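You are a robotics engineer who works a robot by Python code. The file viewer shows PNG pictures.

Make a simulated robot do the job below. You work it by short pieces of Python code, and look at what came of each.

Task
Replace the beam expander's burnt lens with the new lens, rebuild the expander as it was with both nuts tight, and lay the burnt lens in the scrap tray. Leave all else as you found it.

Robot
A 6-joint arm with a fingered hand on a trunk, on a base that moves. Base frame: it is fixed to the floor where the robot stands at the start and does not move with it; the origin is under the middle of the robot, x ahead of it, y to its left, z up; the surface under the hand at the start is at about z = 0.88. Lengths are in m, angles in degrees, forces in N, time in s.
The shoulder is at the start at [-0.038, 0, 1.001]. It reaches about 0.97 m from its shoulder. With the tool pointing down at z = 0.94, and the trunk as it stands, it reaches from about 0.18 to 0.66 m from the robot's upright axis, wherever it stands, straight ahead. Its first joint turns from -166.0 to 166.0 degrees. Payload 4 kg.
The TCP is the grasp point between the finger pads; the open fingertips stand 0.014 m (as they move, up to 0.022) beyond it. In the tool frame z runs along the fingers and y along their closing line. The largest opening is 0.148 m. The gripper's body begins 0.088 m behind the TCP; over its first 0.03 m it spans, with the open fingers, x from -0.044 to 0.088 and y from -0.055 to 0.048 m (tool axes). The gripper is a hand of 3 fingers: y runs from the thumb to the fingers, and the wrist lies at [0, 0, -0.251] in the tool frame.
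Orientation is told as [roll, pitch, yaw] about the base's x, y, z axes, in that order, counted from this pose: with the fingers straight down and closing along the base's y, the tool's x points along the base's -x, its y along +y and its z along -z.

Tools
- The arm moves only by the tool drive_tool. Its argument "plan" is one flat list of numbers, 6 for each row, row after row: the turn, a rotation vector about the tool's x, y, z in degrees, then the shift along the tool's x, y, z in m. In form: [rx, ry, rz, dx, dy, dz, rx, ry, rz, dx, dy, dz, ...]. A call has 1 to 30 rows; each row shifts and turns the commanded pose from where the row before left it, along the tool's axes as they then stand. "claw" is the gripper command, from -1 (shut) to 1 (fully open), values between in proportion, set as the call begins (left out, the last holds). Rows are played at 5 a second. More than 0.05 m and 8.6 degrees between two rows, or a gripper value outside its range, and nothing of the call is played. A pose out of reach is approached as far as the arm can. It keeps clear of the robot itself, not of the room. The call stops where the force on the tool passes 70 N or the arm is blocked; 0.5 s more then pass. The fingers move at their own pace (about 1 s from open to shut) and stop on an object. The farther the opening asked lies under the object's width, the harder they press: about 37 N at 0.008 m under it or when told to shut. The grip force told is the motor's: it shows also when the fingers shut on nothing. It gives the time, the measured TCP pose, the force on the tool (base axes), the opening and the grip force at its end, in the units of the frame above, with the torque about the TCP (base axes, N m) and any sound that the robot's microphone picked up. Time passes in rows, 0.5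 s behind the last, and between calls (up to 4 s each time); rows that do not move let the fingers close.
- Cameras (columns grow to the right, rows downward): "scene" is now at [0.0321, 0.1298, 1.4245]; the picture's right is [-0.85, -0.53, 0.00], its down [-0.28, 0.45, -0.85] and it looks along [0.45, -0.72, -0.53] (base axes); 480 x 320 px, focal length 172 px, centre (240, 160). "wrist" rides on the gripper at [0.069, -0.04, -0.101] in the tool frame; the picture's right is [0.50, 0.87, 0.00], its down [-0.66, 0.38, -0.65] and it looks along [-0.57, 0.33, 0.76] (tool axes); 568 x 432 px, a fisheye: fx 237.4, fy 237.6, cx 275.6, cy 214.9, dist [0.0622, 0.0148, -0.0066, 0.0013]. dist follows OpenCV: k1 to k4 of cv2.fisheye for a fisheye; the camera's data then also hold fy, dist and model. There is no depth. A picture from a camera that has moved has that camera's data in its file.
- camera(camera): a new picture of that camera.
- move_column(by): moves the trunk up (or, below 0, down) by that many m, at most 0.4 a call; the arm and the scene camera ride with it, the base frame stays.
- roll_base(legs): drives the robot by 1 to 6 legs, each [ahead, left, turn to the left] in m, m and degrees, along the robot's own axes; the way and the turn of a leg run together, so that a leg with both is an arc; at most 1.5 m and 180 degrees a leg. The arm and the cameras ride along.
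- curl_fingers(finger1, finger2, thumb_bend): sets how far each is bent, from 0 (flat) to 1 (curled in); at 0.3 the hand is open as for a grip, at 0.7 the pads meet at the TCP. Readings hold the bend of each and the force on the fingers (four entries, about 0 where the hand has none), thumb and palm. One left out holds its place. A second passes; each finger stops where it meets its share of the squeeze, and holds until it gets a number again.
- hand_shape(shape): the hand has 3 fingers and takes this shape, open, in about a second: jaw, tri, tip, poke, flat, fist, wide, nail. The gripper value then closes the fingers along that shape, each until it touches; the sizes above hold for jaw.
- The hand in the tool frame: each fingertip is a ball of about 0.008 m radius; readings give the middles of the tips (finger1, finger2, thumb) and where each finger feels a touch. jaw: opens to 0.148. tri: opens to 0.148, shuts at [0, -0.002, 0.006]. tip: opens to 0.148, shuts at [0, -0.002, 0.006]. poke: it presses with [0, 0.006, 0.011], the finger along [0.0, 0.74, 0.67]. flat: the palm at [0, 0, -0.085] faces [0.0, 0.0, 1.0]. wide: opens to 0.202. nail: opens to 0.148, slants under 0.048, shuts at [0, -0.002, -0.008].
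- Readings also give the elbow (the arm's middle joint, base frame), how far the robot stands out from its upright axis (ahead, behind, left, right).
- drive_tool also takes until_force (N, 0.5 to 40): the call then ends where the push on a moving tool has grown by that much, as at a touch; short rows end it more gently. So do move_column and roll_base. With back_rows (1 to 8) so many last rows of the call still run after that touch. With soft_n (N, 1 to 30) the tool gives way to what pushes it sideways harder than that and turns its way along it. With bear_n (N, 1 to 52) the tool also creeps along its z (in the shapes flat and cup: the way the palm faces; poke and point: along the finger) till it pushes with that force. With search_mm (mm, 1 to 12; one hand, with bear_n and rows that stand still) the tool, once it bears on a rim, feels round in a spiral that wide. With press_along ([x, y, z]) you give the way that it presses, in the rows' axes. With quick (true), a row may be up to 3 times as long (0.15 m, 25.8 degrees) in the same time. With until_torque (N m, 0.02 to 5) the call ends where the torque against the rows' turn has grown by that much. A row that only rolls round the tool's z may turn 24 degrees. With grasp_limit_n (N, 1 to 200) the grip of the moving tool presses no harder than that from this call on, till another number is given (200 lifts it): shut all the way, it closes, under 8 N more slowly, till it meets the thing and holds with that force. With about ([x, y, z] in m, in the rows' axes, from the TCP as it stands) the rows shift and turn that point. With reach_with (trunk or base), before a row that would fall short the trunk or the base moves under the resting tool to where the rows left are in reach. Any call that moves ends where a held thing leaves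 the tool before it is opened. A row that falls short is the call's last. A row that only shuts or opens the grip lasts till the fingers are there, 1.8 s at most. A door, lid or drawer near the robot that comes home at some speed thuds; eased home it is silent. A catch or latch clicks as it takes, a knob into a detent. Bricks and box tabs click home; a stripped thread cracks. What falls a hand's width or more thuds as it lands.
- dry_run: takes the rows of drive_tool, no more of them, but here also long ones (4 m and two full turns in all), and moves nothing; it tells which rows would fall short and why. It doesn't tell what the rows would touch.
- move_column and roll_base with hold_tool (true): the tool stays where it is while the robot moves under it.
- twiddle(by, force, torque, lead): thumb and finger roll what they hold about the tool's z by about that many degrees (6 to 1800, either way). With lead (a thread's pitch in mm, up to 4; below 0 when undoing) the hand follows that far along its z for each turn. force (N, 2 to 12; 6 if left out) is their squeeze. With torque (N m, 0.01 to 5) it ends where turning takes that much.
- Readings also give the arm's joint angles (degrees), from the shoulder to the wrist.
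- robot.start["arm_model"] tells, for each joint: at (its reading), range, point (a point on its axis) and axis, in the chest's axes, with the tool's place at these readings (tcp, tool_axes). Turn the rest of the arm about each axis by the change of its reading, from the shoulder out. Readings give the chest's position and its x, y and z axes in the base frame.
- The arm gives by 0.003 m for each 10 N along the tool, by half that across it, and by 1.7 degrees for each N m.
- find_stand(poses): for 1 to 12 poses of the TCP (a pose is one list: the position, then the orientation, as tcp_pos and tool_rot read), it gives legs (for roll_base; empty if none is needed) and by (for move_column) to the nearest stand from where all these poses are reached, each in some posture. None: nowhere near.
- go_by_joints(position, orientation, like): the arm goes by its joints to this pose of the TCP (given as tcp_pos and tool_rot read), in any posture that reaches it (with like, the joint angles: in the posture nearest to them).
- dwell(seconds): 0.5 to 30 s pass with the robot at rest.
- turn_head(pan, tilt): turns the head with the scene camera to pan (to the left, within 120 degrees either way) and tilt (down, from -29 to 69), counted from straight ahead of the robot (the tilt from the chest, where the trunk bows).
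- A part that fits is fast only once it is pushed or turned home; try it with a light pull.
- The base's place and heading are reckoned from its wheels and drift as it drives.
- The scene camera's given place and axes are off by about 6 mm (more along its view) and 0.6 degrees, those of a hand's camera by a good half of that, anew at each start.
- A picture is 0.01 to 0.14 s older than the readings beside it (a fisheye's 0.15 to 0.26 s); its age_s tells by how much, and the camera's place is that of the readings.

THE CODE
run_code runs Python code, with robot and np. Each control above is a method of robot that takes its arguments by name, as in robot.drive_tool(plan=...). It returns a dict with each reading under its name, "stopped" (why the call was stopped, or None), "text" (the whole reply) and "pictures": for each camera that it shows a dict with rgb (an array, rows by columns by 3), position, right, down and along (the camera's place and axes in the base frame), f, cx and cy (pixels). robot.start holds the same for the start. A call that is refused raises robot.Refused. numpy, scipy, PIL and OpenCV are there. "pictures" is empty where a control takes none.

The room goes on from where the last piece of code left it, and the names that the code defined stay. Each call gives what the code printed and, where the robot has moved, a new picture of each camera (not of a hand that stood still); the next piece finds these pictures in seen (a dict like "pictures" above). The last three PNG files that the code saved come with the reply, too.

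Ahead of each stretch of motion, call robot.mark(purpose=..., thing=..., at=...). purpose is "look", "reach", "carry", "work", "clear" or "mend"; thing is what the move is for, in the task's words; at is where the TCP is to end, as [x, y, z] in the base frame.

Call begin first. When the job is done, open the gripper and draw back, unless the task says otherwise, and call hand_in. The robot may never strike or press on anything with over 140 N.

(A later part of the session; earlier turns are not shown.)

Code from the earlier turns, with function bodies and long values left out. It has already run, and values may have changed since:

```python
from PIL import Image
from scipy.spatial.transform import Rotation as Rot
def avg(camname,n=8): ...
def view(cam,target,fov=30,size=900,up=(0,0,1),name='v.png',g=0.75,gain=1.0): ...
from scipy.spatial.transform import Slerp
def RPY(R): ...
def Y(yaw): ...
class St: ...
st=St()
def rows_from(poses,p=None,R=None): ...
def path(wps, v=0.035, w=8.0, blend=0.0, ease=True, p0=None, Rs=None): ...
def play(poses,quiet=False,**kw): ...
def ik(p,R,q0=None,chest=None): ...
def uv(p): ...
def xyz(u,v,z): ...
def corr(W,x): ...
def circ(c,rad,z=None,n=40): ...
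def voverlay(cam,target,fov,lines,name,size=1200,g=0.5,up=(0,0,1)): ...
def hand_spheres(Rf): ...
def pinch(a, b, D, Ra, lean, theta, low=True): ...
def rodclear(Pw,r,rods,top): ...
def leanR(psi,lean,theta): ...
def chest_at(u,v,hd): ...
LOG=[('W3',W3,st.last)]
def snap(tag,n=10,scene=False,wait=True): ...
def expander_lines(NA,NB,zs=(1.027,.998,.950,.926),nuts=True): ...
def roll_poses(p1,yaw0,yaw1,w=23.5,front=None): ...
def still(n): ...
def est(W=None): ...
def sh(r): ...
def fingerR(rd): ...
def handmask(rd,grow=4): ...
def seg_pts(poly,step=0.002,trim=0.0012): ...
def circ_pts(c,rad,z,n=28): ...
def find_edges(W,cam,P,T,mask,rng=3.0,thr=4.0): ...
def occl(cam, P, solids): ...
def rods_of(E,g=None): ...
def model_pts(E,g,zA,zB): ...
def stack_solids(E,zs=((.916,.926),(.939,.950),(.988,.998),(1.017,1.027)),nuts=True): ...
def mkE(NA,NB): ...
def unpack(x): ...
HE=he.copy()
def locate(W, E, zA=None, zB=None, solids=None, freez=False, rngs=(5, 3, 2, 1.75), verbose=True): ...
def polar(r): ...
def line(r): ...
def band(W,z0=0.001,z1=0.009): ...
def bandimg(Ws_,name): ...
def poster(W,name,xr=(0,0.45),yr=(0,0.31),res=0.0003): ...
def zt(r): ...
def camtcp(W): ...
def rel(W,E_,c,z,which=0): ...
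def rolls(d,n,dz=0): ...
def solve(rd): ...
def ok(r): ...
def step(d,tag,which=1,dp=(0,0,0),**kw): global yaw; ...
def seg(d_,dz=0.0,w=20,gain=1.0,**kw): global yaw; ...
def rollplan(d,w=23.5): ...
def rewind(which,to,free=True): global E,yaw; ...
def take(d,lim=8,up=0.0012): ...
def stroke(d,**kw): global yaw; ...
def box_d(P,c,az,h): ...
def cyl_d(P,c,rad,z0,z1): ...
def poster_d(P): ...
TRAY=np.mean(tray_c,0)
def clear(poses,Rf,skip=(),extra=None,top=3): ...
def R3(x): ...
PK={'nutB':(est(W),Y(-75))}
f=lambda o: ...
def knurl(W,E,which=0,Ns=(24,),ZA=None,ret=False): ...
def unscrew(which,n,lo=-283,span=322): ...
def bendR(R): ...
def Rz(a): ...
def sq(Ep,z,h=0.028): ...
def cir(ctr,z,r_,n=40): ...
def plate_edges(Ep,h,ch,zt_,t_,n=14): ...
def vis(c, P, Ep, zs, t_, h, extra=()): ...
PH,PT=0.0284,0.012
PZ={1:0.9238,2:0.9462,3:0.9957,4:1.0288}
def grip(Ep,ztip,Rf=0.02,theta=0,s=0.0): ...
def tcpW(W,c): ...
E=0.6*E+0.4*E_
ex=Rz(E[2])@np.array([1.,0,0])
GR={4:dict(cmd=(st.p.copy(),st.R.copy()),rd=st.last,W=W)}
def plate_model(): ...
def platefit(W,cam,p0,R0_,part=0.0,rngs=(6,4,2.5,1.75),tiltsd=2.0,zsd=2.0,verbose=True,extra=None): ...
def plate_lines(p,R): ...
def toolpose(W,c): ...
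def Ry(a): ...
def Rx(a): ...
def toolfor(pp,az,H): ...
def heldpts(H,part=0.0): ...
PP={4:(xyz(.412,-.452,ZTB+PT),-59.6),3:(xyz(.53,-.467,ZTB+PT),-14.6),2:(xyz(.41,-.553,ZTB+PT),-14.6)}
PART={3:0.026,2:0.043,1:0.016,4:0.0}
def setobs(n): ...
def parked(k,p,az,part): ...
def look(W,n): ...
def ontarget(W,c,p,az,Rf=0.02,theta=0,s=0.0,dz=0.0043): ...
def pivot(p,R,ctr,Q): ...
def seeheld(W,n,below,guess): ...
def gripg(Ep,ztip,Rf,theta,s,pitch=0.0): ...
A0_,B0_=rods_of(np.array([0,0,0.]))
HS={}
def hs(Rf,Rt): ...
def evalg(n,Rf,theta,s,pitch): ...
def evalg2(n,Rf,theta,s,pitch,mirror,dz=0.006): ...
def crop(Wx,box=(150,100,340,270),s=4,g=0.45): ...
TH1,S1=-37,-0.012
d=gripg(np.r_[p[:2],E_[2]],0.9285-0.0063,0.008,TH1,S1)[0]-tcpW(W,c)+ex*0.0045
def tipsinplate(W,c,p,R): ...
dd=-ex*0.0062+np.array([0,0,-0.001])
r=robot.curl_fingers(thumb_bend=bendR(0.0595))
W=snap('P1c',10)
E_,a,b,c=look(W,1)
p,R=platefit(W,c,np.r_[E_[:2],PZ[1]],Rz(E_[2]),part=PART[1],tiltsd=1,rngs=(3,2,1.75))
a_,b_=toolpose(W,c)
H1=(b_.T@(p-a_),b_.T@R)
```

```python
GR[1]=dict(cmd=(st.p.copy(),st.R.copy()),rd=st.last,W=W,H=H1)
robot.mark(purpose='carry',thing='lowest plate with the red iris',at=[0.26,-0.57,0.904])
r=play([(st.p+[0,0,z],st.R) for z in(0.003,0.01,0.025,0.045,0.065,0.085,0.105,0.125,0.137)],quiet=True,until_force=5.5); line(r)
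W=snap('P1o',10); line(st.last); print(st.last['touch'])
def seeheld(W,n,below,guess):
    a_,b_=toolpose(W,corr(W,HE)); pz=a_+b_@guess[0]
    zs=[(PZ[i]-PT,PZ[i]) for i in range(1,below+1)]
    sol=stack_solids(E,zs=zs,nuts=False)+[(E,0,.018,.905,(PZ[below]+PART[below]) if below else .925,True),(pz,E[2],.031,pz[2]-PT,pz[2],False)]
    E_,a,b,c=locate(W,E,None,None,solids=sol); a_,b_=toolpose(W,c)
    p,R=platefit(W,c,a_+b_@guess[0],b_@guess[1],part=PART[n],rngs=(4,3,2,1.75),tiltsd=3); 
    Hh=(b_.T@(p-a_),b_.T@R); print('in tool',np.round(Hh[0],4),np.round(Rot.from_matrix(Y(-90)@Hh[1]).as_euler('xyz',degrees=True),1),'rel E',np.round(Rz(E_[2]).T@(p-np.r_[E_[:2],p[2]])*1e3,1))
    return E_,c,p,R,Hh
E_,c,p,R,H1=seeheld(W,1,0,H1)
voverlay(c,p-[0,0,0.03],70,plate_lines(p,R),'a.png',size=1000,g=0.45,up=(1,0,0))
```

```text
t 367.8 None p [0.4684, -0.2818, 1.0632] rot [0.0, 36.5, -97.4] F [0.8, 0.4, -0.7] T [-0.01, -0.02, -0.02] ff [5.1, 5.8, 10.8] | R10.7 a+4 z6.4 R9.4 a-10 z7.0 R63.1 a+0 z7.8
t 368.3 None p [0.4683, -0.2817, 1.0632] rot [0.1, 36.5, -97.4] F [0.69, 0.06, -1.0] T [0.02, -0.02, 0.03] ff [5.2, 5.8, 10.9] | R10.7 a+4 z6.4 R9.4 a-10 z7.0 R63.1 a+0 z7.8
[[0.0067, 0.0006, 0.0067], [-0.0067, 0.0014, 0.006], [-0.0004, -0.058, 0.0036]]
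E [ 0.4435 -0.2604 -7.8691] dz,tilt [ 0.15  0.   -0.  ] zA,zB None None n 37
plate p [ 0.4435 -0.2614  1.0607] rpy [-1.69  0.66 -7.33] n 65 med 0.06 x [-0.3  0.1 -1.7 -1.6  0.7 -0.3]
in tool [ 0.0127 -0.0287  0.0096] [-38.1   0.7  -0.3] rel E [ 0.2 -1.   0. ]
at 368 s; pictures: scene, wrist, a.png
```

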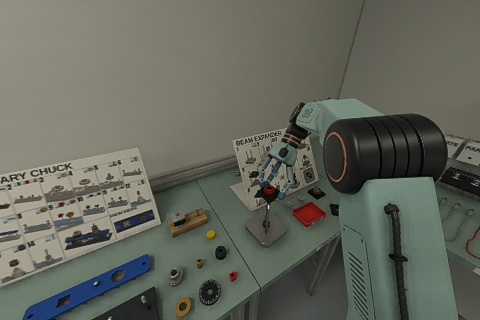

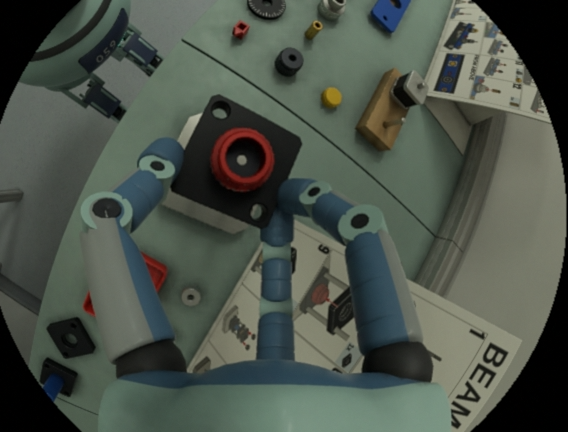

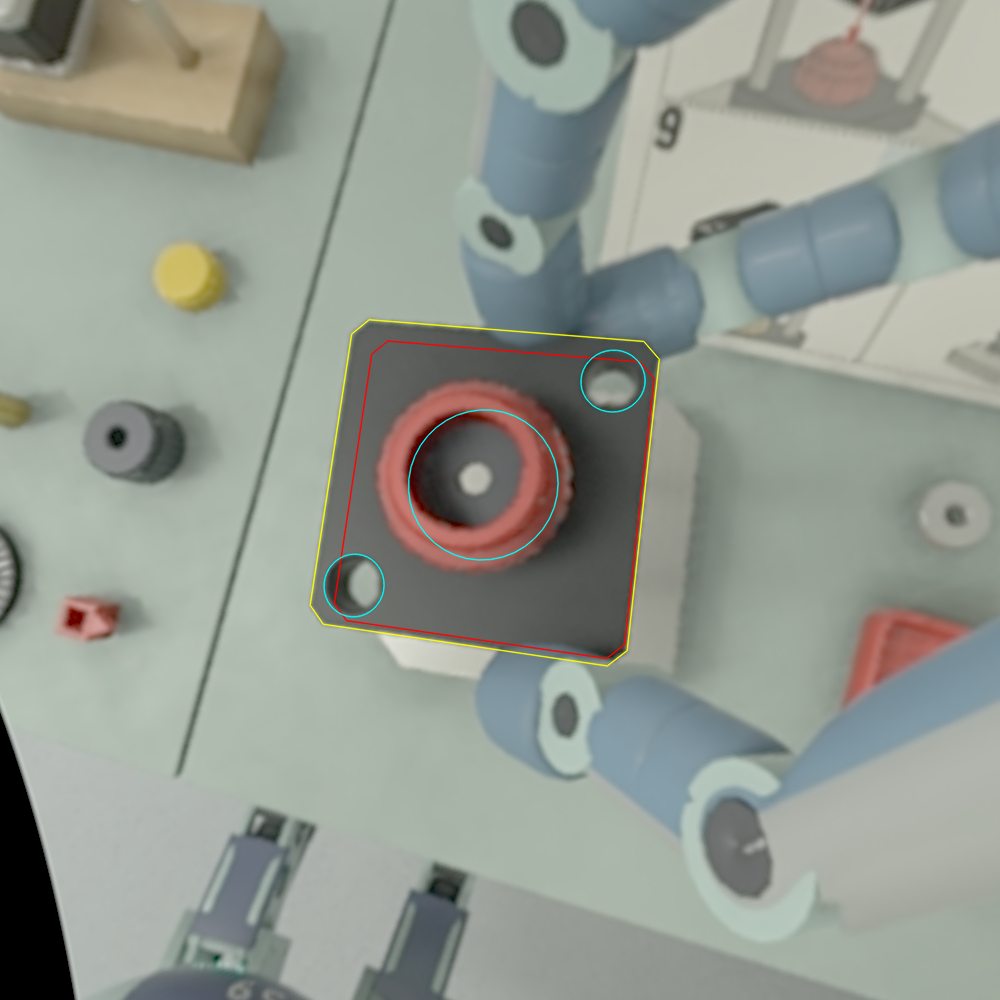

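```python
Wq=[l for l in LOG if l[0]=='P1c'][-1][1]; Eq,_,_,cq=look(Wq,1)
pq,Rq=platefit(Wq,cq,np.r_[Eq[:2],PZ[1]],Rz(Eq[2]),part=PART[1],tiltsd=3,rngs=(3,2,1.75))
Wq=[l for l in LOG if l[0]=='P1g'][-1][1]; Eq,_,_,cq=look(Wq,1)
pq,Rq=platefit(Wq,cq,np.r_[Eq[:2],PZ[1]],Rz(Eq[2]),part=PART[1],tiltsd=3,rngs=(3,2,1.75))
az1=-103.75; PP[1]=(PK['P4']['p']+Rz(az1)@np.array([0,0.010,PT]),az1)
pt,Rt=toolfor(*PP[1],H1); print(pt,RPY(Rt))
mid=Slerp([0,1],Rot.from_matrix([st.R,Rt]))
wps=[(st.p+[-0.03,-0.085,0.004],mid(0.2).as_matrix()),(pt+[0.01,0.02,0.075],mid(0.95).as_matrix()),(pt+[0,0,0.014],Rt)]
ps=path(wps,v=0.026,w=6,blend=1.0); print(len(ps)); setobs(0); clear(ps,dict(f1=.01,f2=.01,th=.063),extra=heldpts(H1,.015),top=7)
clear([(pt,Rt)],dict(f1=.01,f2=.01,th=.063),top=4); clear([(pt+Rt[:,1]*.0045,Rt)],dict(f1=.008,f2=.008,th=.076),top=4)
q=None
for p_,R_ in ps[::3]+ps[-1:]:
    q,e=ik(p_,R_,q); print(np.round(q),round(e,1))
r=robot.dry_run(plan=rows_from(ps)); print(r['text'])
```

```text
E [ 0.4416 -0.2622 -7.8233] dz,tilt [ 0.38  0.01 -0.01] zA,zB None None n 74
plate p [ 0.4414 -0.2627  0.9278] rpy [ 0.11  0.54 -7.01] n 63 med 0.11 x [-0.2 -0.5 -1.2  0.2  0.5  0.8]
E [ 0.4419 -0.2614 -8.0137] dz,tilt [0.27 0.01 0.  ] zA,zB None None n 69
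plate p [ 0.442  -0.2621  0.9281] rpy [ 0.36 -0.08 -8.17] n 79 med 0.09 x [ 0.1 -0.7 -0.9  0.3 -0.1 -0.2]
[ 0.27037967 -0.57045731  0.90517494] [  0.9257882   38.12852296 166.68661579]
20
clearance: [('P4', 8.2, 19, 'f2'), ('rodB', 13.5, 0, 'f2'), ('rodA', 15.9, 0, 'held'), ('table', 18.2, 19, 'f2'), ('P2', 29.4, 19, 'f2'), ('tray', 34.1, 19, 'th'), ('P3', 53.1, 19, 'held')]
clearance: [('P4', -5.1, 0, 'f2'), ('table', 4.2, 0, 'f2'), ('P2', 21.0, 0, 'f2'), ('tray', 32.9, 0, 'th')]
clearance: [('P4', -3.3, 0, 'f2'), ('table', 5.3, 0, 'f2'), ('P2', 18.1, 0, 'f2'), ('tray', 24.6, 0, 'th')]
[ 36.  19.   0.  76.  34. 102. -43.] 0.0
[ 46.  20.   0.  75.  38.  99. -37.] 0.0
[ 54.  19.   0.  82.  42.  92. -33.] 0.0
[ 61.  18.   0.  89.  46.  83. -29.] 0.0
[ 67.  18.   0.  94.  51.  74. -24.] 0.0
[ 71.  19.   0.  98.  55.  65. -19.] 0.0
[ 71.  24.   0. 101.  61.  56. -21.] 0.0
[ 71.  25.   0. 101.  62.  55. -22.] 0.0
every row is in reach
fingertips at the last pose, as now bent (base frame): [[0.279, -0.579, 0.918], [0.268, -0.576, 0.909], [0.29, -0.511, 0.912]]
at 368 s; pictures: scene, wrist
```

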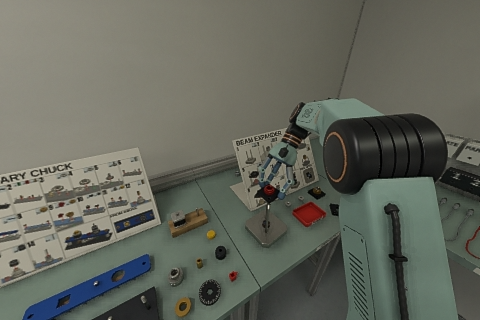

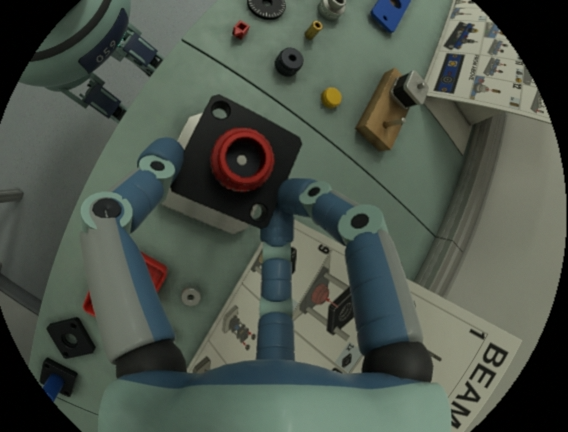

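```python
PP[1]=(PK['P4']['p']+Rz(az1)@np.array([0,-0.010,PT]),az1)
pt,Rt=toolfor(*PP[1],H1); print(pt,RPY(Rt))
wps=[(st.p+[-0.03,-0.085,0.004],mid(0.2).as_matrix()),(pt+[0.01,0.02,0.075],mid(0.95).as_matrix()),(pt+[0,0,0.014],Rt)]
ps=path(wps,v=0.026,w=6,blend=1.0); print(len(ps)); clear(ps,dict(f1=.01,f2=.01,th=.063),extra=heldpts(H1,.015),top=7)
clear([(pt,Rt)],dict(f1=.01,f2=.01,th=.063),top=4); clear([(pt+Rt[:,1]*.0045,Rt)],dict(f1=.008,f2=.008,th=.076),top=4)
robot.mark(purpose='carry',thing='lowest plate with the red iris',at=list(pt))
r=play(ps)
W=snap('P1p',10); line(st.last)
cw=corr(W,HE); a_,b_=toolpose(W,cw)
p,R=platefit(W,cw,a_+b_@H1[0],b_@H1[1],part=PART[1],rngs=(3,2,1.75),tiltsd=3)
voverlay(cw,p,70,plate_lines(p,R)+[(l if not isinstance(l,tuple) else l[0],(0,255,0)) for l in plate_lines(PK['P4']['p'],PK['P4']['Rp'])[:2]],'a.png',size=900,g=0.45,up=(1,0,0))
```

```text
[ 0.25095283 -0.56570359  0.90517494] [  0.9257882   38.12852296 166.68661579]
20
clearance: [('P4', 12.0, 19, 'held'), ('rodB', 13.5, 0, 'f2'), ('rodA', 15.9, 0, 'held'), ('table', 18.2, 19, 'f2'), ('P2', 30.0, 19, 'f2'), ('tray', 41.6, 19, 'th'), ('P3', 72.3, 19, 'held')]
clearance: [('table', 4.2, 0, 'f2'), ('P4', 5.2, 0, 'th'), ('P2', 25.2, 0, 'f2'), ('tray', 40.6, 0, 'th')]
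clearance: [('table', 5.3, 0, 'f2'), ('P4', 7.3, 0, 'f1'), ('P2', 21.8, 0, 'f2'), ('tray', 33.9, 0, 'th')]
time=372.8 | stopped=None | tcp_pos=[0.2507, -0.5679, 0.9182] | tool_rot=[1.3, 38.0, 167.1] | force=[0.3, -0.2, -0.7] | torque=[-0.04, 0.01, 0.01] | width=0.0542 | gripper_force=10.2 | bend=[0.69, 0.69, 0.43] | finger forces=[4.5, 5.8, 0.0, 0.0, 10.4, 0.0] | fingertips=[[0.0089, 0.006, 0.0064], [-0.0072, 0.0061, 0.007], [0.0, -0.0631, 0.0078]] | joint angles=[73.6, 24.9, 0.0, 102.5, 61.9, 55.5, -24.0]
   >> ['touch: [[0.0063, 0.001, 0.0082], [-0.0073, 0.0021, 0.0062], [0.0001, -0.0566, 0.0038]]', "joints allow a turn about the tool's z of: [190.0, -140.0]"]
   cmd-meas mm [0.3 2.2 1. ] deg [ 0.26 -0.19 -0.18]
t 373.3 None p [0.2511, -0.5663, 0.9165] rot [1.3, 38.0, 167.1] F [-0.12, -0.06, -0.83] T [-0.03, 0.01, 0.0] ff [4.6, 5.5, 10.0] | R8.7 a+2 z7.4 R9.9 a-10 z6.9 R62.1 a+0 z7.0
plate p [ 0.2721 -0.5436  0.9155] rpy [  -0.76   -2.44 -102.8 ] n 38 med 0.17 x [ 0.6 -0.6 -0.3 -2.   1.1  0.6]
at 373 s; pictures: scene, wrist, a.png
```

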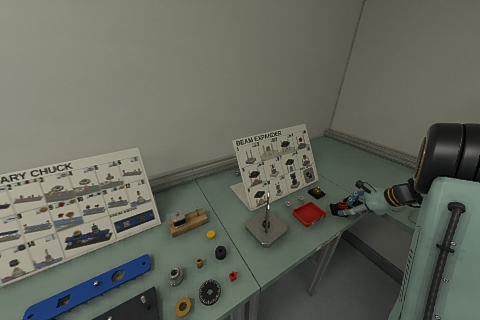

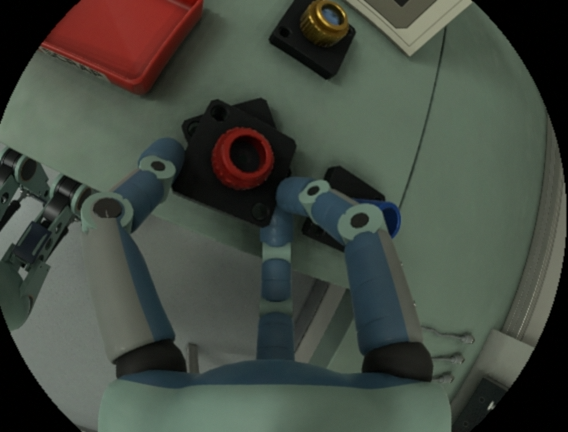

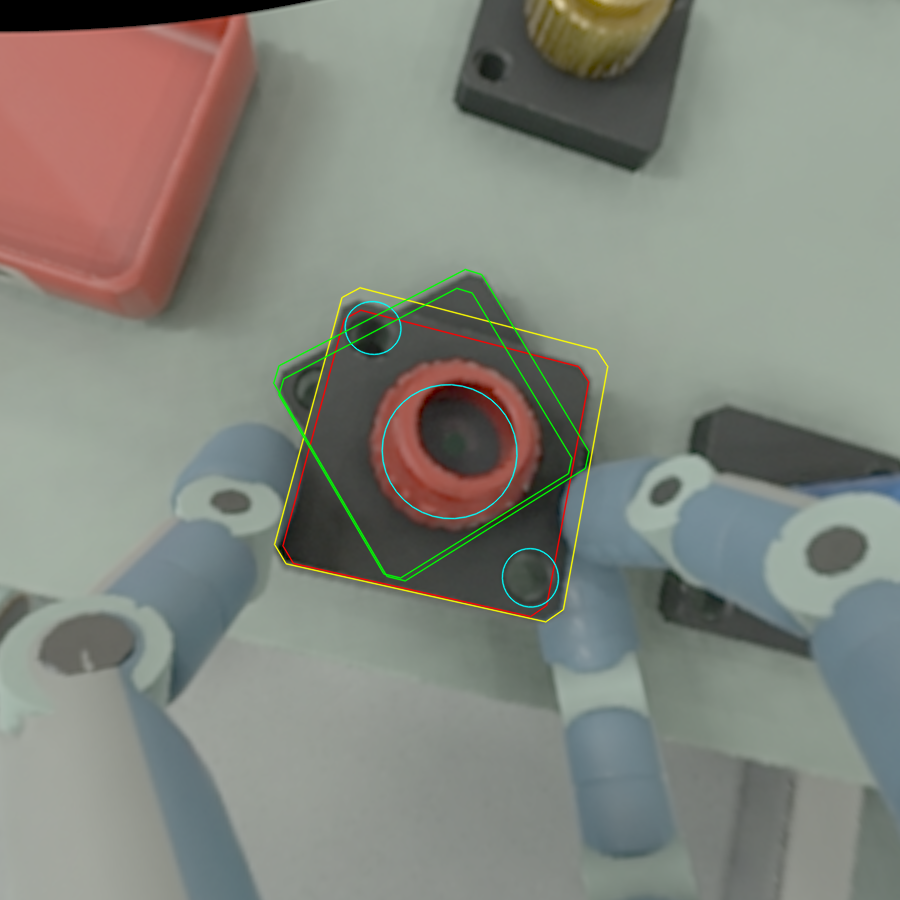

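```python
Wo=[l for l in LOG if l[0]=='P1o'][-1][1]
Image.fromarray(np.hstack([crop(Wo,(150,80,330,240)),crop(W,(150,80,330,240))])).save('b.png')
best=[]
piv=np.array([0,-0.012,-0.006])
for a in(-4,-8,-12,-16):
    R0_=b_@H1[1]@Rx(a); p0=a_+b_@H1[0]+b_@H1[1]@piv-R0_@piv
    p,R=platefit(W,cw,p0,R0_,part=PART[1],rngs=(3,2,1.75),tiltsd=3); print('   rel. to level, plate axes',np.round(Rot.from_matrix(Rz(az1).T@R).as_euler('xyz',degrees=True),1)); best.append((p,R))
p,R=best[2]
voverlay(cw,p,50,plate_lines(p,R)+[(circ([0,0],.012,.015)@R.T+p,(0,255,0))],'a.png',size=900,g=0.4,up=(1,0,0))
```

```text
plate p [ 0.2739 -0.5439  0.9127] rpy [  -6.43    1.71 -102.3 ] n 22 med 0.23 x [ 2.  -0.8 -2.3  2.4  1.8  1.2]
   rel. to level, plate axes [-6.4  1.7  1.5]
plate p [ 0.2719 -0.5434  0.9131] rpy [  -9.36    1.64 -103.16] n 57 med 0.23 x [-0.3 -0.2 -0.9  2.1  0.8  0.3]
   rel. to level, plate axes [-9.4  1.6  0.6]
plate p [ 0.2721 -0.5434  0.9132] rpy [ -10.28    1.39 -103.66] n 57 med 0.17 x [-0.3 -0.1  0.1  1.1 -2.2 -0.2]
   rel. to level, plate axes [-10.3   1.4   0.1]
plate p [ 0.2718 -0.5435  0.9139] rpy [ -10.67    2.05 -103.2 ] n 58 med 0.2 x [-0.8 -0.1  1.7  1.  -5.8  0.2]
   rel. to level, plate axes [-10.7   2.1   0.5]
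at 373 s; pictures: b.png, a.png
```

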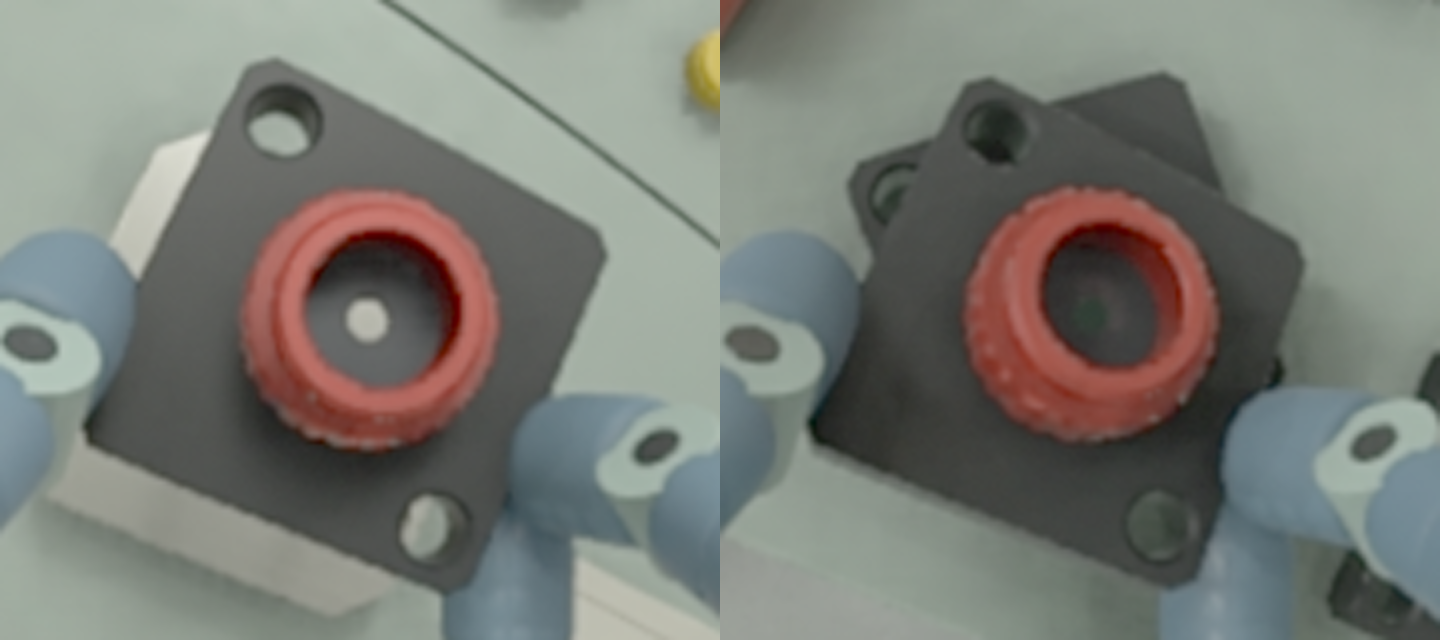

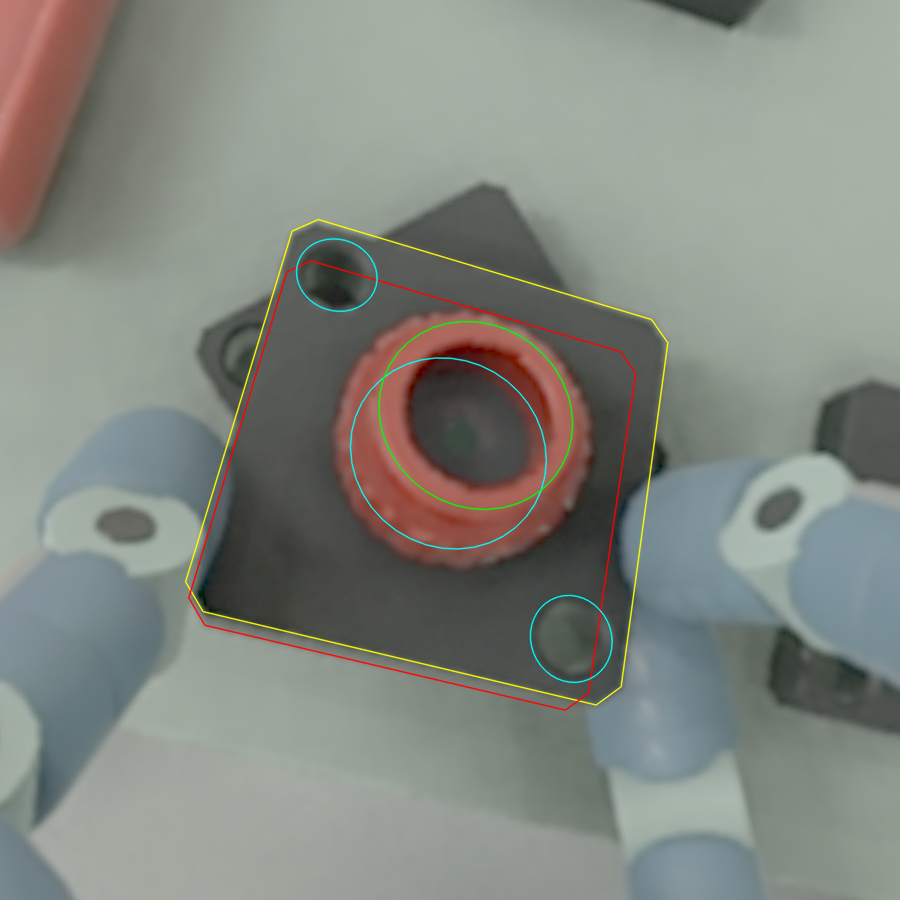

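```python
r=play([(st.p+[0,0,-z],st.R) for z in(0.003,0.006,0.008,0.0095,0.011,0.0125,0.014)],until_force=3.5,quiet=True); line(r)
W=snap('P1d',10); line(st.last); print(st.last['touch'])
cw=corr(W,HE); a_,b_=toolpose(W,cw)
p,R=platefit(W,cw,np.r_[p[:2],0.9052],Rz(az1)@Rx(-2),part=PART[1],rngs=(3,2,1.75),tiltsd=3); tipsinplate(W,cw,p,R)
voverlay(cw,p,50,plate_lines(p,R)+[(circ([0,0],.012,.015)@R.T+p,(0,255,0))],'a.png',size=900,g=0.4,up=(1,0,0))
```

```text
t 375.2 stopped in row 7: the force on the tool changed by as much as was asked; the commanded pose now lies on the row's line, as far along as the tool got p [0.2504, -0.5657, 0.9083] rot [1.3, 38.0, 167.1] F [0.6, 0.8, 0.2] T [-0.05, -0.03, 0.01] ff [5.1, 6.4, 9.9] | R8.5 a-1 z6.4 R9.1 a+3 z6.3 R64.7 a+0 z4.9
t 375.8 None p [0.2504, -0.5658, 0.9083] rot [1.3, 38.0, 167.2] F [-0.27, 0.47, 0.59] T [-0.04, 0.0, 0.03] ff [5.0, 6.5, 9.9] | R8.5 a-1 z6.4 R9.1 a+3 z6.3 R64.7 a+0 z4.9
[[0.0048, -0.0002, 0.0078], [-0.0067, -0.0022, 0.0062], [0.0004, -0.0597, 0.0038]]
plate p [ 0.2708 -0.543   0.9074] rpy [-5.0000e-02  2.0500e+00 -1.0344e+02] n 46 med 0.14 x [-1.3  0.4  2.2  1.5 -2.4  0.3]
tips in plate frame (mm) [[30.8, -5.4, 0.5], [31.2, -17.7, -9.0], [-37.8, -11.9, -6.5]]
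at 376 s; pictures: scene, wrist, a.png
```

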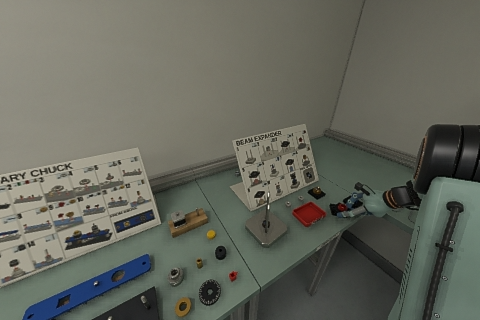

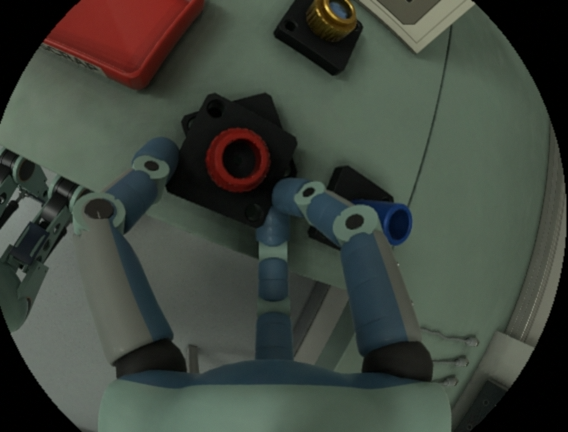

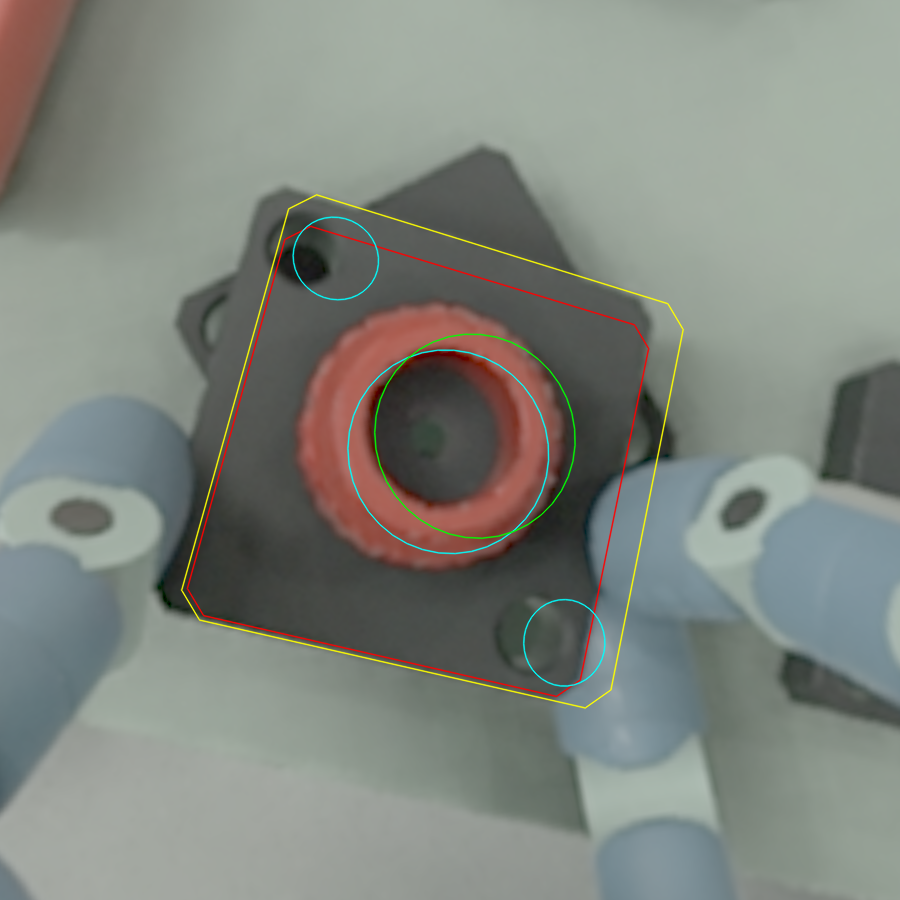

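```python
ex1=Rz(az1)@np.array([1.,0,0]); ey1=Rz(az1)@np.array([0,1.,0])
p,R=platefit(W,cw,np.r_[p[:2],0.9055]-ex1*0.0035,Rz(az1)@Rx(-2),part=PART[1],rngs=(3,2,1.75),tiltsd=3); tipsinplate(W,cw,p,R)
print(np.round(Rot.from_matrix(Rz(az1).T@R).as_euler('xyz',degrees=True),1))
PK['P1']=dict(tcp=np.array(st.last['tcp_pos']),cam=camtcp(W),R=st.R.copy())
robot.mark(purpose='clear',thing='lowest plate with the red iris',at=list(st.p-st.R[:,2]*0.05))
r=robot.curl_fingers(thumb_bend=bendR(0.073)); st.last=r; line(r); print([l for l in r['text'].split('\n') if 'sound' in l or 'thud' in l])
W=snap('P1r',10); line(st.last)
cw=corr(W,HE); p,R=platefit(W,cw,np.r_[p[:2],0.9052]-ex1*0.001,Rz(az1),part=PART[1],tiltsd=0.5,zsd=3,rngs=(4,3,2,1.75)); a_,b_=toolpose(W,cw); tipsinplate(W,cw,p,R)
PK['P1'].update(p=p,Rp=R); parked('P1',p,Rot.from_matrix(R).as_euler('xyz',degrees=True)[2],0.015)
voverlay(cw,p,50,plate_lines(p,R)+[(circ([0,0],.012,.015)@R.T+p,(0,255,0))],'a.png',size=900,g=0.4,up=(1,0,0))
S=avg('scene',24); view(S,np.r_[E[:2],0.92],fov=16,size=900,name='s.png',g=0.7)
```

```text
plate p [ 0.2718 -0.5388  0.9073] rpy [ 6.0000e-02  1.9100e+00 -1.0337e+02] n 61 med 0.16 x [ 0.1  0.7  1.8  1.4 -2.4  0.3]
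tips in plate frame (mm) [[35.0, -5.5, 0.6], [35.4, -17.8, -8.8], [-33.5, -11.8, -6.2]]
[0.1 1.9 0.4]
t 377.0 None p [0.2505, -0.5659, 0.9082] rot [1.2, 38.0, 167.1] F [-0.31, 0.03, -0.17] T [-0.02, -0.03, 0.0] ff [0.1, 0.0, 0.0] | R8.5 a-1 z6.4 R8.0 a+1 z5.4 R77.3 a+0 z5.1
[]
t 377.5 None p [0.2504, -0.5659, 0.9082] rot [1.2, 38.0, 167.1] F [-0.23, -0.51, -0.05] T [-0.04, -0.05, 0.0] ff [0.0, 0.0, 0.0] | R8.5 a-1 z6.4 R8.0 a+1 z5.4 R76.8 a+1 z5.8
plate p [ 0.2722 -0.5375  0.9061] rpy [-1.000e-02 -6.000e-02 -1.035e+02] n 71 med 0.16 x [ 0.2  0.4  0.9 -0.1  0.   0.2]
tips in plate frame (mm) [[36.5, -5.4, 0.5], [36.4, -17.4, -7.6], [-44.3, -10.7, -4.4]]
at 377 s; pictures: scene, wrist, a.png, s.png
```

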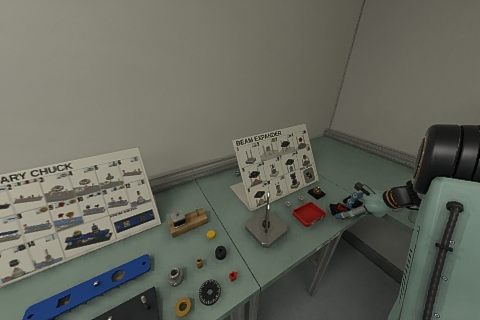

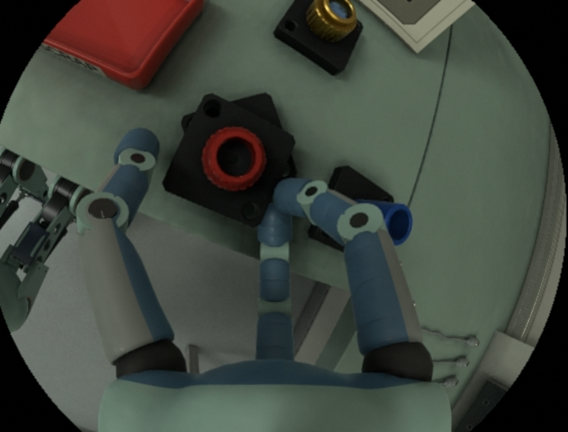

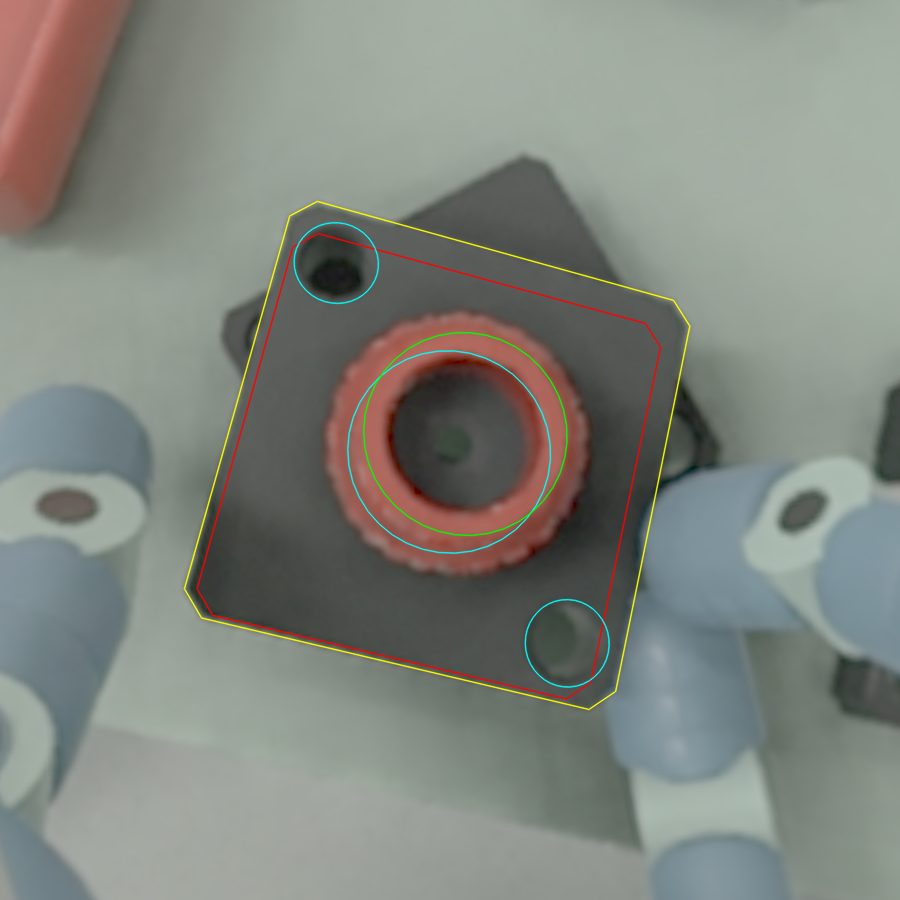

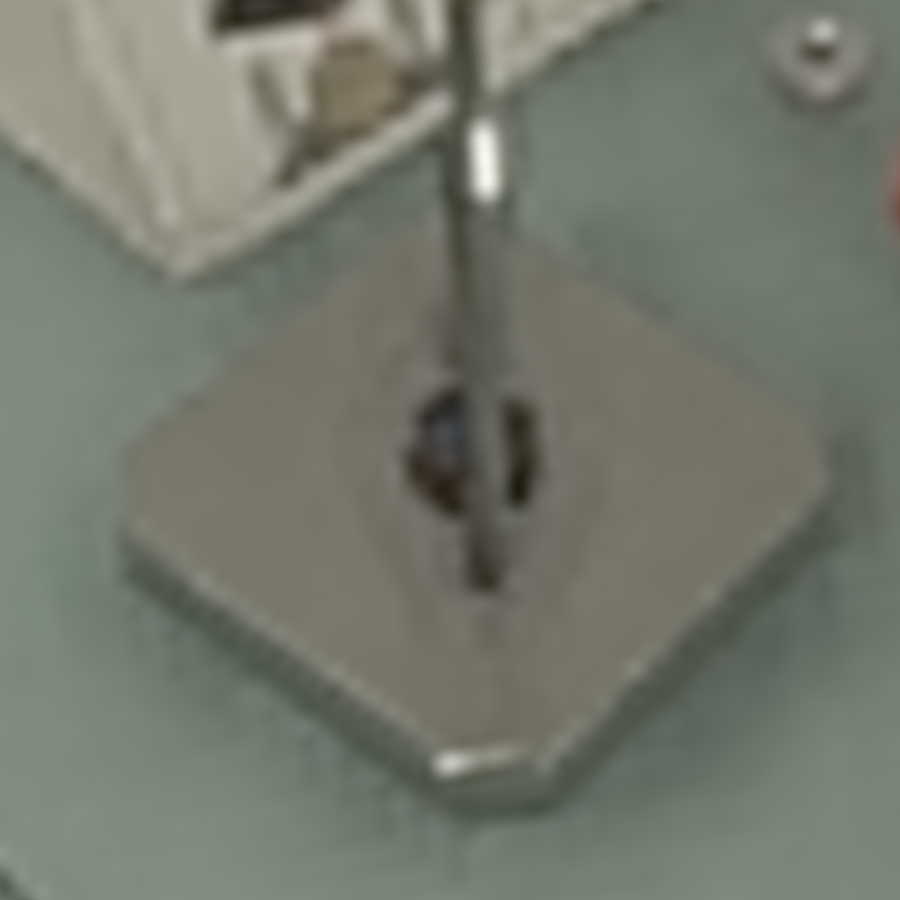

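```python
res_=[]
for Dd in(0.042,):
  for Ra in(.016,.020,.0243,.028,.032):
    for lean in range(0,360,10):
      for th in(35,40,45,50,55):
        Rm,m,Rb=pinch('f1','f2',Dd,Ra,lean,th,True)
        p=np.array([0,0,0.9034+.0095])-Rm@m; best=(1,'')
        for op in(0,.007):
          for Rc in(.07,):
            k=('L',Dd,Ra,op,Rc)
            if k not in HS: HS[k]=hand_spheres(dict(f1=Ra+op,f2=Rb+op,th=Rc))
            P0,r0,tg=HS[k]; P=P0@Rm.T+p; up=(P0[:,2]<-0.004)|(tg=='th')
            for nm,d in(('A',cyl_d(P,A0_,.004,.9,1.037)),('B',cyl_d(P,B0_,.004,.9,1.037)),('base',np.where(up,box_d(P,[0,0,.892],0,[.06,.06,.0115])+.003,1)),('tab',np.where(up,P[:,2]-.9,1)+.003)):
                d=d-r0; j=d.argmin()
                if d[j]<best[0]: best=(d[j],nm+':'+tg[j]+' z%.0f'%(P0[j,2]*1e3))
        res_.append((round(float(best[0])*1e3,1),lean,th,Ra,round(float(Rb),4),str(best[1])))
res_.sort(reverse=True)
for th in(35,40,45,50,55): print(th,[r_ for r_ in res_ if r_[2]==th and r_[1]<180][:4]); print('   sym',[r_ for r_ in res_ if r_[2]==th and r_[1]<180 and r_[3]==.0243][:3])
```

```text
35 [(-3.5, 160, 35, 0.0243, 0.0242, 'A:palm z-91'), (-3.6, 110, 35, 0.0243, 0.0242, 'A:palm z-91'), (-4.1, 120, 35, 0.032, 0.0156, 'A:palm z-91'), (-4.3, 130, 35, 0.032, 0.0156, 'A:palm z-88')]
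   sym [(-3.5, 160, 35, 0.0243, 0.0242, 'A:palm z-91'), (-3.6, 110, 35, 0.0243, 0.0242, 'A:palm z-91'), (-5.0, 100, 35, 0.0243, 0.0242, 'A:palm z-91')]
40 [(-3.6, 100, 40, 0.0243, 0.0242, 'A:body z-91'), (-4.0, 170, 40, 0.0243, 0.0242, 'A:body z-91'), (-4.0, 0, 40, 0.0243, 0.0242, 'B:body z-91'), (-4.1, 150, 40, 0.016, 0.0316, 'A:body z-105')]
   sym [(-3.6, 100, 40, 0.0243, 0.0242, 'A:body z-91'), (-4.0, 170, 40, 0.0243, 0.0242, 'A:body z-91'), (-4.0, 0, 40, 0.0243, 0.0242, 'B:body z-91')]
45 [(-0.6, 170, 45, 0.0243, 0.0242, 'A:body z-91'), (-0.6, 100, 45, 0.0243, 0.0242, 'A:body z-91'), (-3.5, 120, 45, 0.032, 0.0156, 'A:body z-91'), (-3.6, 110, 45, 0.032, 0.0156, 'B:th z-30')]
   sym [(-0.6, 170, 45, 0.0243, 0.0242, 'A:body z-91'), (-0.6, 100, 45, 0.0243, 0.0242, 'A:body z-91'), (-3.7, 110, 45, 0.0243, 0.0242, 'A:body z-91')]
50 [(3.4, 130, 50, 0.032, 0.0156, 'A:body z-91'), (3.2, 140, 50, 0.016, 0.0316, 'A:body z-91'), (1.5, 120, 50, 0.032, 0.0156, 'B:th z-24'), (0.5, 150, 50, 0.016, 0.0316, 'B:th z-24')]
   sym [(0.4, 170, 50, 0.0243, 0.0242, 'A:f2 z-16'), (0.4, 100, 50, 0.0243, 0.0242, 'A:f1 z-16'), (-2.6, 110, 50, 0.0243, 0.0242, 'A:th z-75')]
55 [(3.8, 140, 55, 0.016, 0.0316, 'base:f1 z-7'), (3.7, 130, 55, 0.032, 0.0156, 'base:f2 z-7'), (2.0, 120, 55, 0.032, 0.0156, 'B:th z-13'), (1.0, 150, 55, 0.016, 0.0316, 'B:th z-13')]
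   sym [(0.2, 170, 55, 0.0243, 0.0242, 'A:f2 z-16'), (0.2, 100, 55, 0.0243, 0.0242, 'A:f1 z-16'), (-2.6, 110, 55, 0.0243, 0.0242, 'A:th z-68')]
at 377 s; pictures: none, as the robot has not moved
```

```python
def evalL(Dd,Ra,lean,th,Rc,op=0.006,hgt=.0095,full=False):
    Rm,m,Rb=pinch('f1','f2',Dd,Ra,lean,th,True)
    p=np.array([0,0,0.9034+hgt])-Rm@m; out={}
    for o in(0,op):
        k=('L',Dd,Ra,o,Rc)
        if k not in HS: HS[k]=hand_spheres(dict(f1=Ra+o,f2=Rb+o,th=Rc))
        P0,r0,tg=HS[k]; P=P0@Rm.T+p; up=(P0[:,2]<-0.009)|(tg=='th')
        for nm,d in(('A',cyl_d(P,A0_,.004,.9,1.037)),('B',cyl_d(P,B0_,.004,.9,1.037)),('tab',np.where(up,P[:,2]-.9034,1)+.001),('lens',np.where(tg=='th',cyl_d(P,[0,0],.015,.9,.922),1))):
            d=d-r0
            for t in('f1','f2','th','body','cam'):
                kk=(tg==t)|((tg=='palm')&(t=='body')); v=d[kk].min()
                out[nm+':'+t]=min(out.get(nm+':'+t,1),v)
    s=sorted((round(float(v)*1e3,1),k) for k,v in out.items())
    return s[:5] if full else s[0]
res_=[]
for Ra in(.008,.011,.014,.017,.030,.033,.036,.0375):
    for lean in range(95,180,5):
      for th in(48,52,56,60):
        for Rc in(.04,.06,.082):
            e=evalL(.042,Ra,lean,th,Rc); res_.append((e[0],lean,th,Ra,Rc,e[1]))
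res_.sort(reverse=True)
for th in(48,52,56,60):
    for r_ in [r_ for r_ in res_ if r_[2]==th][:4]: print(r_,evalL(.042,r_[3],r_[1],th,r_[4],full=True))
```

```text
(4.9, 160, 48, 0.011, 0.082, 'tab:f1') [(4.9, 'tab:f1'), (6.8, 'A:f2'), (7.3, 'A:body'), (8.6, 'B:th'), (10.8, 'tab:f2')]
(4.9, 160, 48, 0.011, 0.06, 'tab:f1') [(4.9, 'tab:f1'), (5.7, 'B:th'), (6.8, 'A:f2'), (7.3, 'A:body'), (10.8, 'tab:f2')]
(4.9, 155, 48, 0.011, 0.082, 'tab:f1') [(4.9, 'tab:f1'), (5.8, 'A:body'), (9.3, 'A:f2'), (10.8, 'tab:f2'), (11.0, 'B:th')]
(4.9, 155, 48, 0.011, 0.06, 'tab:f1') [(4.9, 'tab:f1'), (5.8, 'A:body'), (8.0, 'B:th'), (9.3, 'A:f2'), (10.8, 'tab:f2')]
(4.1, 135, 52, 0.033, 0.082, 'tab:f2') [(4.1, 'tab:f2'), (5.6, 'A:th'), (7.0, 'A:body'), (8.8, 'tab:f1'), (13.8, 'B:th')]
(4.1, 135, 52, 0.033, 0.06, 'tab:f2') [(4.1, 'tab:f2'), (5.3, 'A:th'), (7.0, 'A:body'), (8.8, 'tab:f1'), (11.1, 'B:th')]
(4.1, 135, 52, 0.033, 0.04, 'tab:f2') [(4.1, 'tab:f2'), (5.0, 'A:th'), (7.0, 'A:body'), (7.5, 'B:th'), (8.8, 'tab:f1')]
(4.1, 130, 52, 0.033, 0.082, 'tab:f2') [(4.1, 'tab:f2'), (7.4, 'A:body'), (8.2, 'A:th'), (8.8, 'tab:f1'), (11.2, 'B:th')]
(3.3, 140, 56, 0.017, 0.082, 'tab:f1') [(3.3, 'tab:f1'), (3.5, 'A:th'), (4.6, 'B:th'), (6.9, 'tab:f2'), (13.5, 'A:body')]
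(2.7, 140, 56, 0.033, 0.082, 'tab:f2') [(2.7, 'tab:f2'), (4.1, 'A:th'), (7.6, 'tab:f1'), (13.9, 'A:body'), (14.2, 'A:f2')]
(2.7, 140, 56, 0.033, 0.06, 'tab:f2') [(2.7, 'tab:f2'), (3.8, 'A:th'), (7.6, 'tab:f1'), (13.9, 'A:body'), (14.0, 'B:th')]
(2.7, 140, 56, 0.033, 0.04, 'tab:f2') [(2.7, 'tab:f2'), (3.5, 'A:th'), (7.6, 'tab:f1'), (10.1, 'B:th'), (13.9, 'A:body')]
(2.0, 145, 60, 0.017, 0.082, 'tab:f1') [(2.0, 'tab:f1'), (2.6, 'B:th'), (5.7, 'tab:f2'), (6.6, 'A:th'), (13.3, 'A:f2')]
(2.0, 140, 60, 0.017, 0.082, 'tab:f1') [(2.0, 'tab:f1'), (4.1, 'A:th'), (5.2, 'B:th'), (5.7, 'tab:f2'), (15.8, 'A:f2')]
(2.0, 140, 60, 0.017, 0.06, 'tab:f1') [(2.0, 'tab:f1'), (2.9, 'B:th'), (3.8, 'A:th'), (5.7, 'tab:f2'), (15.8, 'A:f2')]
(1.9, 130, 60, 0.03, 0.082, 'A:th') [(1.9, 'A:th'), (2.2, 'tab:f2'), (2.4, 'B:th'), (5.5, 'tab:f1'), (15.7, 'A:f1')]
at 377 s; pictures: none, as the robot has not moved
```

```python
for a in((.042,.0354,112,48,.082),(.042,.0354,115,48,.082),(.042,.0354,110,46,.082),(.042,.034,120,50,.082),(.042,.011,158,48,.082)): print(a,evalL(*a,full=True))
def lpose(ctr,lean,th=48,Ra=.0354,Dd=.042):
    Rm,m,Rb=pinch('f1','f2',Dd,Ra,lean,th,True); return np.asarray(ctr)-Rm@m,Rm
q00=np.array([0,10,0,120,-40,50,-60.])
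for Ra,leans in((.0354,(105,)),(.011,(150,))):
    print('Ra',Ra)
    for l in leans:
        for dz in(0,.07,.14):
            q,e=ik(*lpose(np.r_[E[:2],.913+dz],l,Ra=Ra),q00); print(' seat',l,dz,np.round(q),round(e,1))
    for l in(135,150,165,180,200,220):
        q,e=ik(*lpose(xyz(.465,-.325,.896),l,Ra=Ra),q00); print(' tray',l,np.round(q),round(e,1))
    for l in(75,90,105,120):
        p_,R_=lpose([.77,-.435,.893],l,Ra=Ra); q,e=ik(p_,R_,q00); print(' new',l,np.round(q),round(e,1),'wrist uv',np.round(uv(p_-R_[:,2]*.251),3))
print([ (l[0],round(l[2]['time'])) for l in LOG][:30])
print(TRAY)
```

```text
(0.042, 0.0354, 112, 48, 0.082) [(4.9, 'tab:f2'), (6.7, 'A:body'), (7.8, 'A:f1'), (8.2, 'A:cam'), (9.5, 'B:th')]
(0.042, 0.0354, 115, 48, 0.082) [(4.9, 'tab:f2'), (5.6, 'A:body'), (8.7, 'A:cam'), (9.3, 'A:f1'), (10.8, 'tab:f1')]
(0.042, 0.0354, 110, 46, 0.082) [(4.4, 'A:body'), (4.7, 'A:cam'), (5.6, 'tab:f2'), (7.0, 'A:f1'), (8.4, 'B:th')]
(0.042, 0.034, 120, 50, 0.082) [(4.5, 'tab:f2'), (6.5, 'A:body'), (9.3, 'B:th'), (9.7, 'tab:f1'), (11.6, 'A:f1')]
(0.042, 0.011, 158, 48, 0.082) [(4.9, 'tab:f1'), (6.6, 'A:body'), (7.8, 'A:f2'), (9.5, 'B:th'), (10.8, 'tab:f2')]
Ra 0.0354
 seat 105 0 [ -8.   2.   0. 133. -80.  46. -64.] 0.0
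 seat 105 0.07 [ -8.  -6.   0. 129. -68.  50. -80.] 0.0
 seat 105 0.14 [ -9. -12.   0. 122. -60.  55. -94.] 0.0
 tray 135 [  42.    4.    0.  139.  -36.  -24. -166.] 0.0
 tray 150 [  51.    7.    0.  136.  -66.  -35. -154.] 0.0
 tray 165 [  57.   11.    0.  131.  -86.  -46. -151.] 0.0
 tray 180 [  60.   16.    0.  123. -100.  -56. -152.] 0.0
 tray 200 [  62.   23.    0.  111. -116.  -69. -154.] 0.0
 tray 220 [  60.   30.    0.   97. -128.  -82. -158.] 0.0
 new 75 [   2.   68.    0.   12.  -49.   75. -107.] 45.0 wrist uv [ 0.87  -0.041  1.071]
 new 90 [   2.   68.    0.   12.  -47.   72. -117.] 17.9 wrist uv [ 0.821 -0.044  1.071]
 new 105 [   3.   57.    0.   35.  -47.   57. -121.] 0.0 wrist uv [ 0.775 -0.059  1.071]
 new 120 [   6.   46.    0.   56.  -49.   37. -125.] 0.0 wrist uv [ 0.734 -0.085  1.071]
Ra 0.011
 seat 150 0 [  22.   -8.    0.  147.  -25.  -18. -141.] 3.9
 seat 150 0.07 [ 23. -19.   0. 143. -72.  -9. -94.] 0.0
 seat 150 0.14 [  19.  -26.    0.  135.   10.   12. -172.] 11.1
 tray 135 [  47.    5.    0.  138.  -44.  -26. -127.] 0.0
 tray 150 [  54.    9.    0.  134.  -71.  -37. -118.] 0.0
 tray 165 [  59.   14.    0.  127.  -89.  -47. -115.] 0.0
 tray 180 [  61.   19.    0.  118. -102.  -57. -116.] 0.0
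 tray 200 [  61.   26.    0.  105. -116.  -70. -118.] 0.0
 tray 220 [  59.   33.    0.   91. -128.  -83. -121.] 0.0
 new 75 [  2.  68.   0.  12. -48.  80. -73.] 29.7 wrist uv [ 0.843 -0.041  1.071]
 new 90 [  3.  67.   0.  12. -46.  76. -84.] 3.2 wrist uv [ 0.795 -0.051  1.071]
 new 105 [  5.  50.   0.  48. -50.  51. -81.] 0.0 wrist uv [ 0.751 -0.072  1.071]
 new 120 [  8.  43.   0.  62. -51.  34. -89.] 0.0 wrist uv [ 0.715 -0.104  1.071]
[('W3', 12), ('W4', 16), ('W5', 18), ('W6', 36), ('W7', 40), ('W8', 42), ('W9', 47), ('W10', 49), ('W11', 53), ('W12', 55), ('W13', 61), ('Wa', 64), ('Wb', 65), ('Wc1', 74), ('Wc2', 78), ('Wd', 81), ('We', 86), ('Wf', 89), ('Wg', 91), ('Wh', 94), ('Wi', 98), ('s', 99), ('s', 100), ('s', 102), ('s', 103), ('Wj', 106), ('Wk', 112), ('Wl', 114), ('Wm', 117), ('B0', 120)]
[ 0.36336675 -0.42999189  0.903     ]
at 377 s; pictures: none, as the robot has not moved
```

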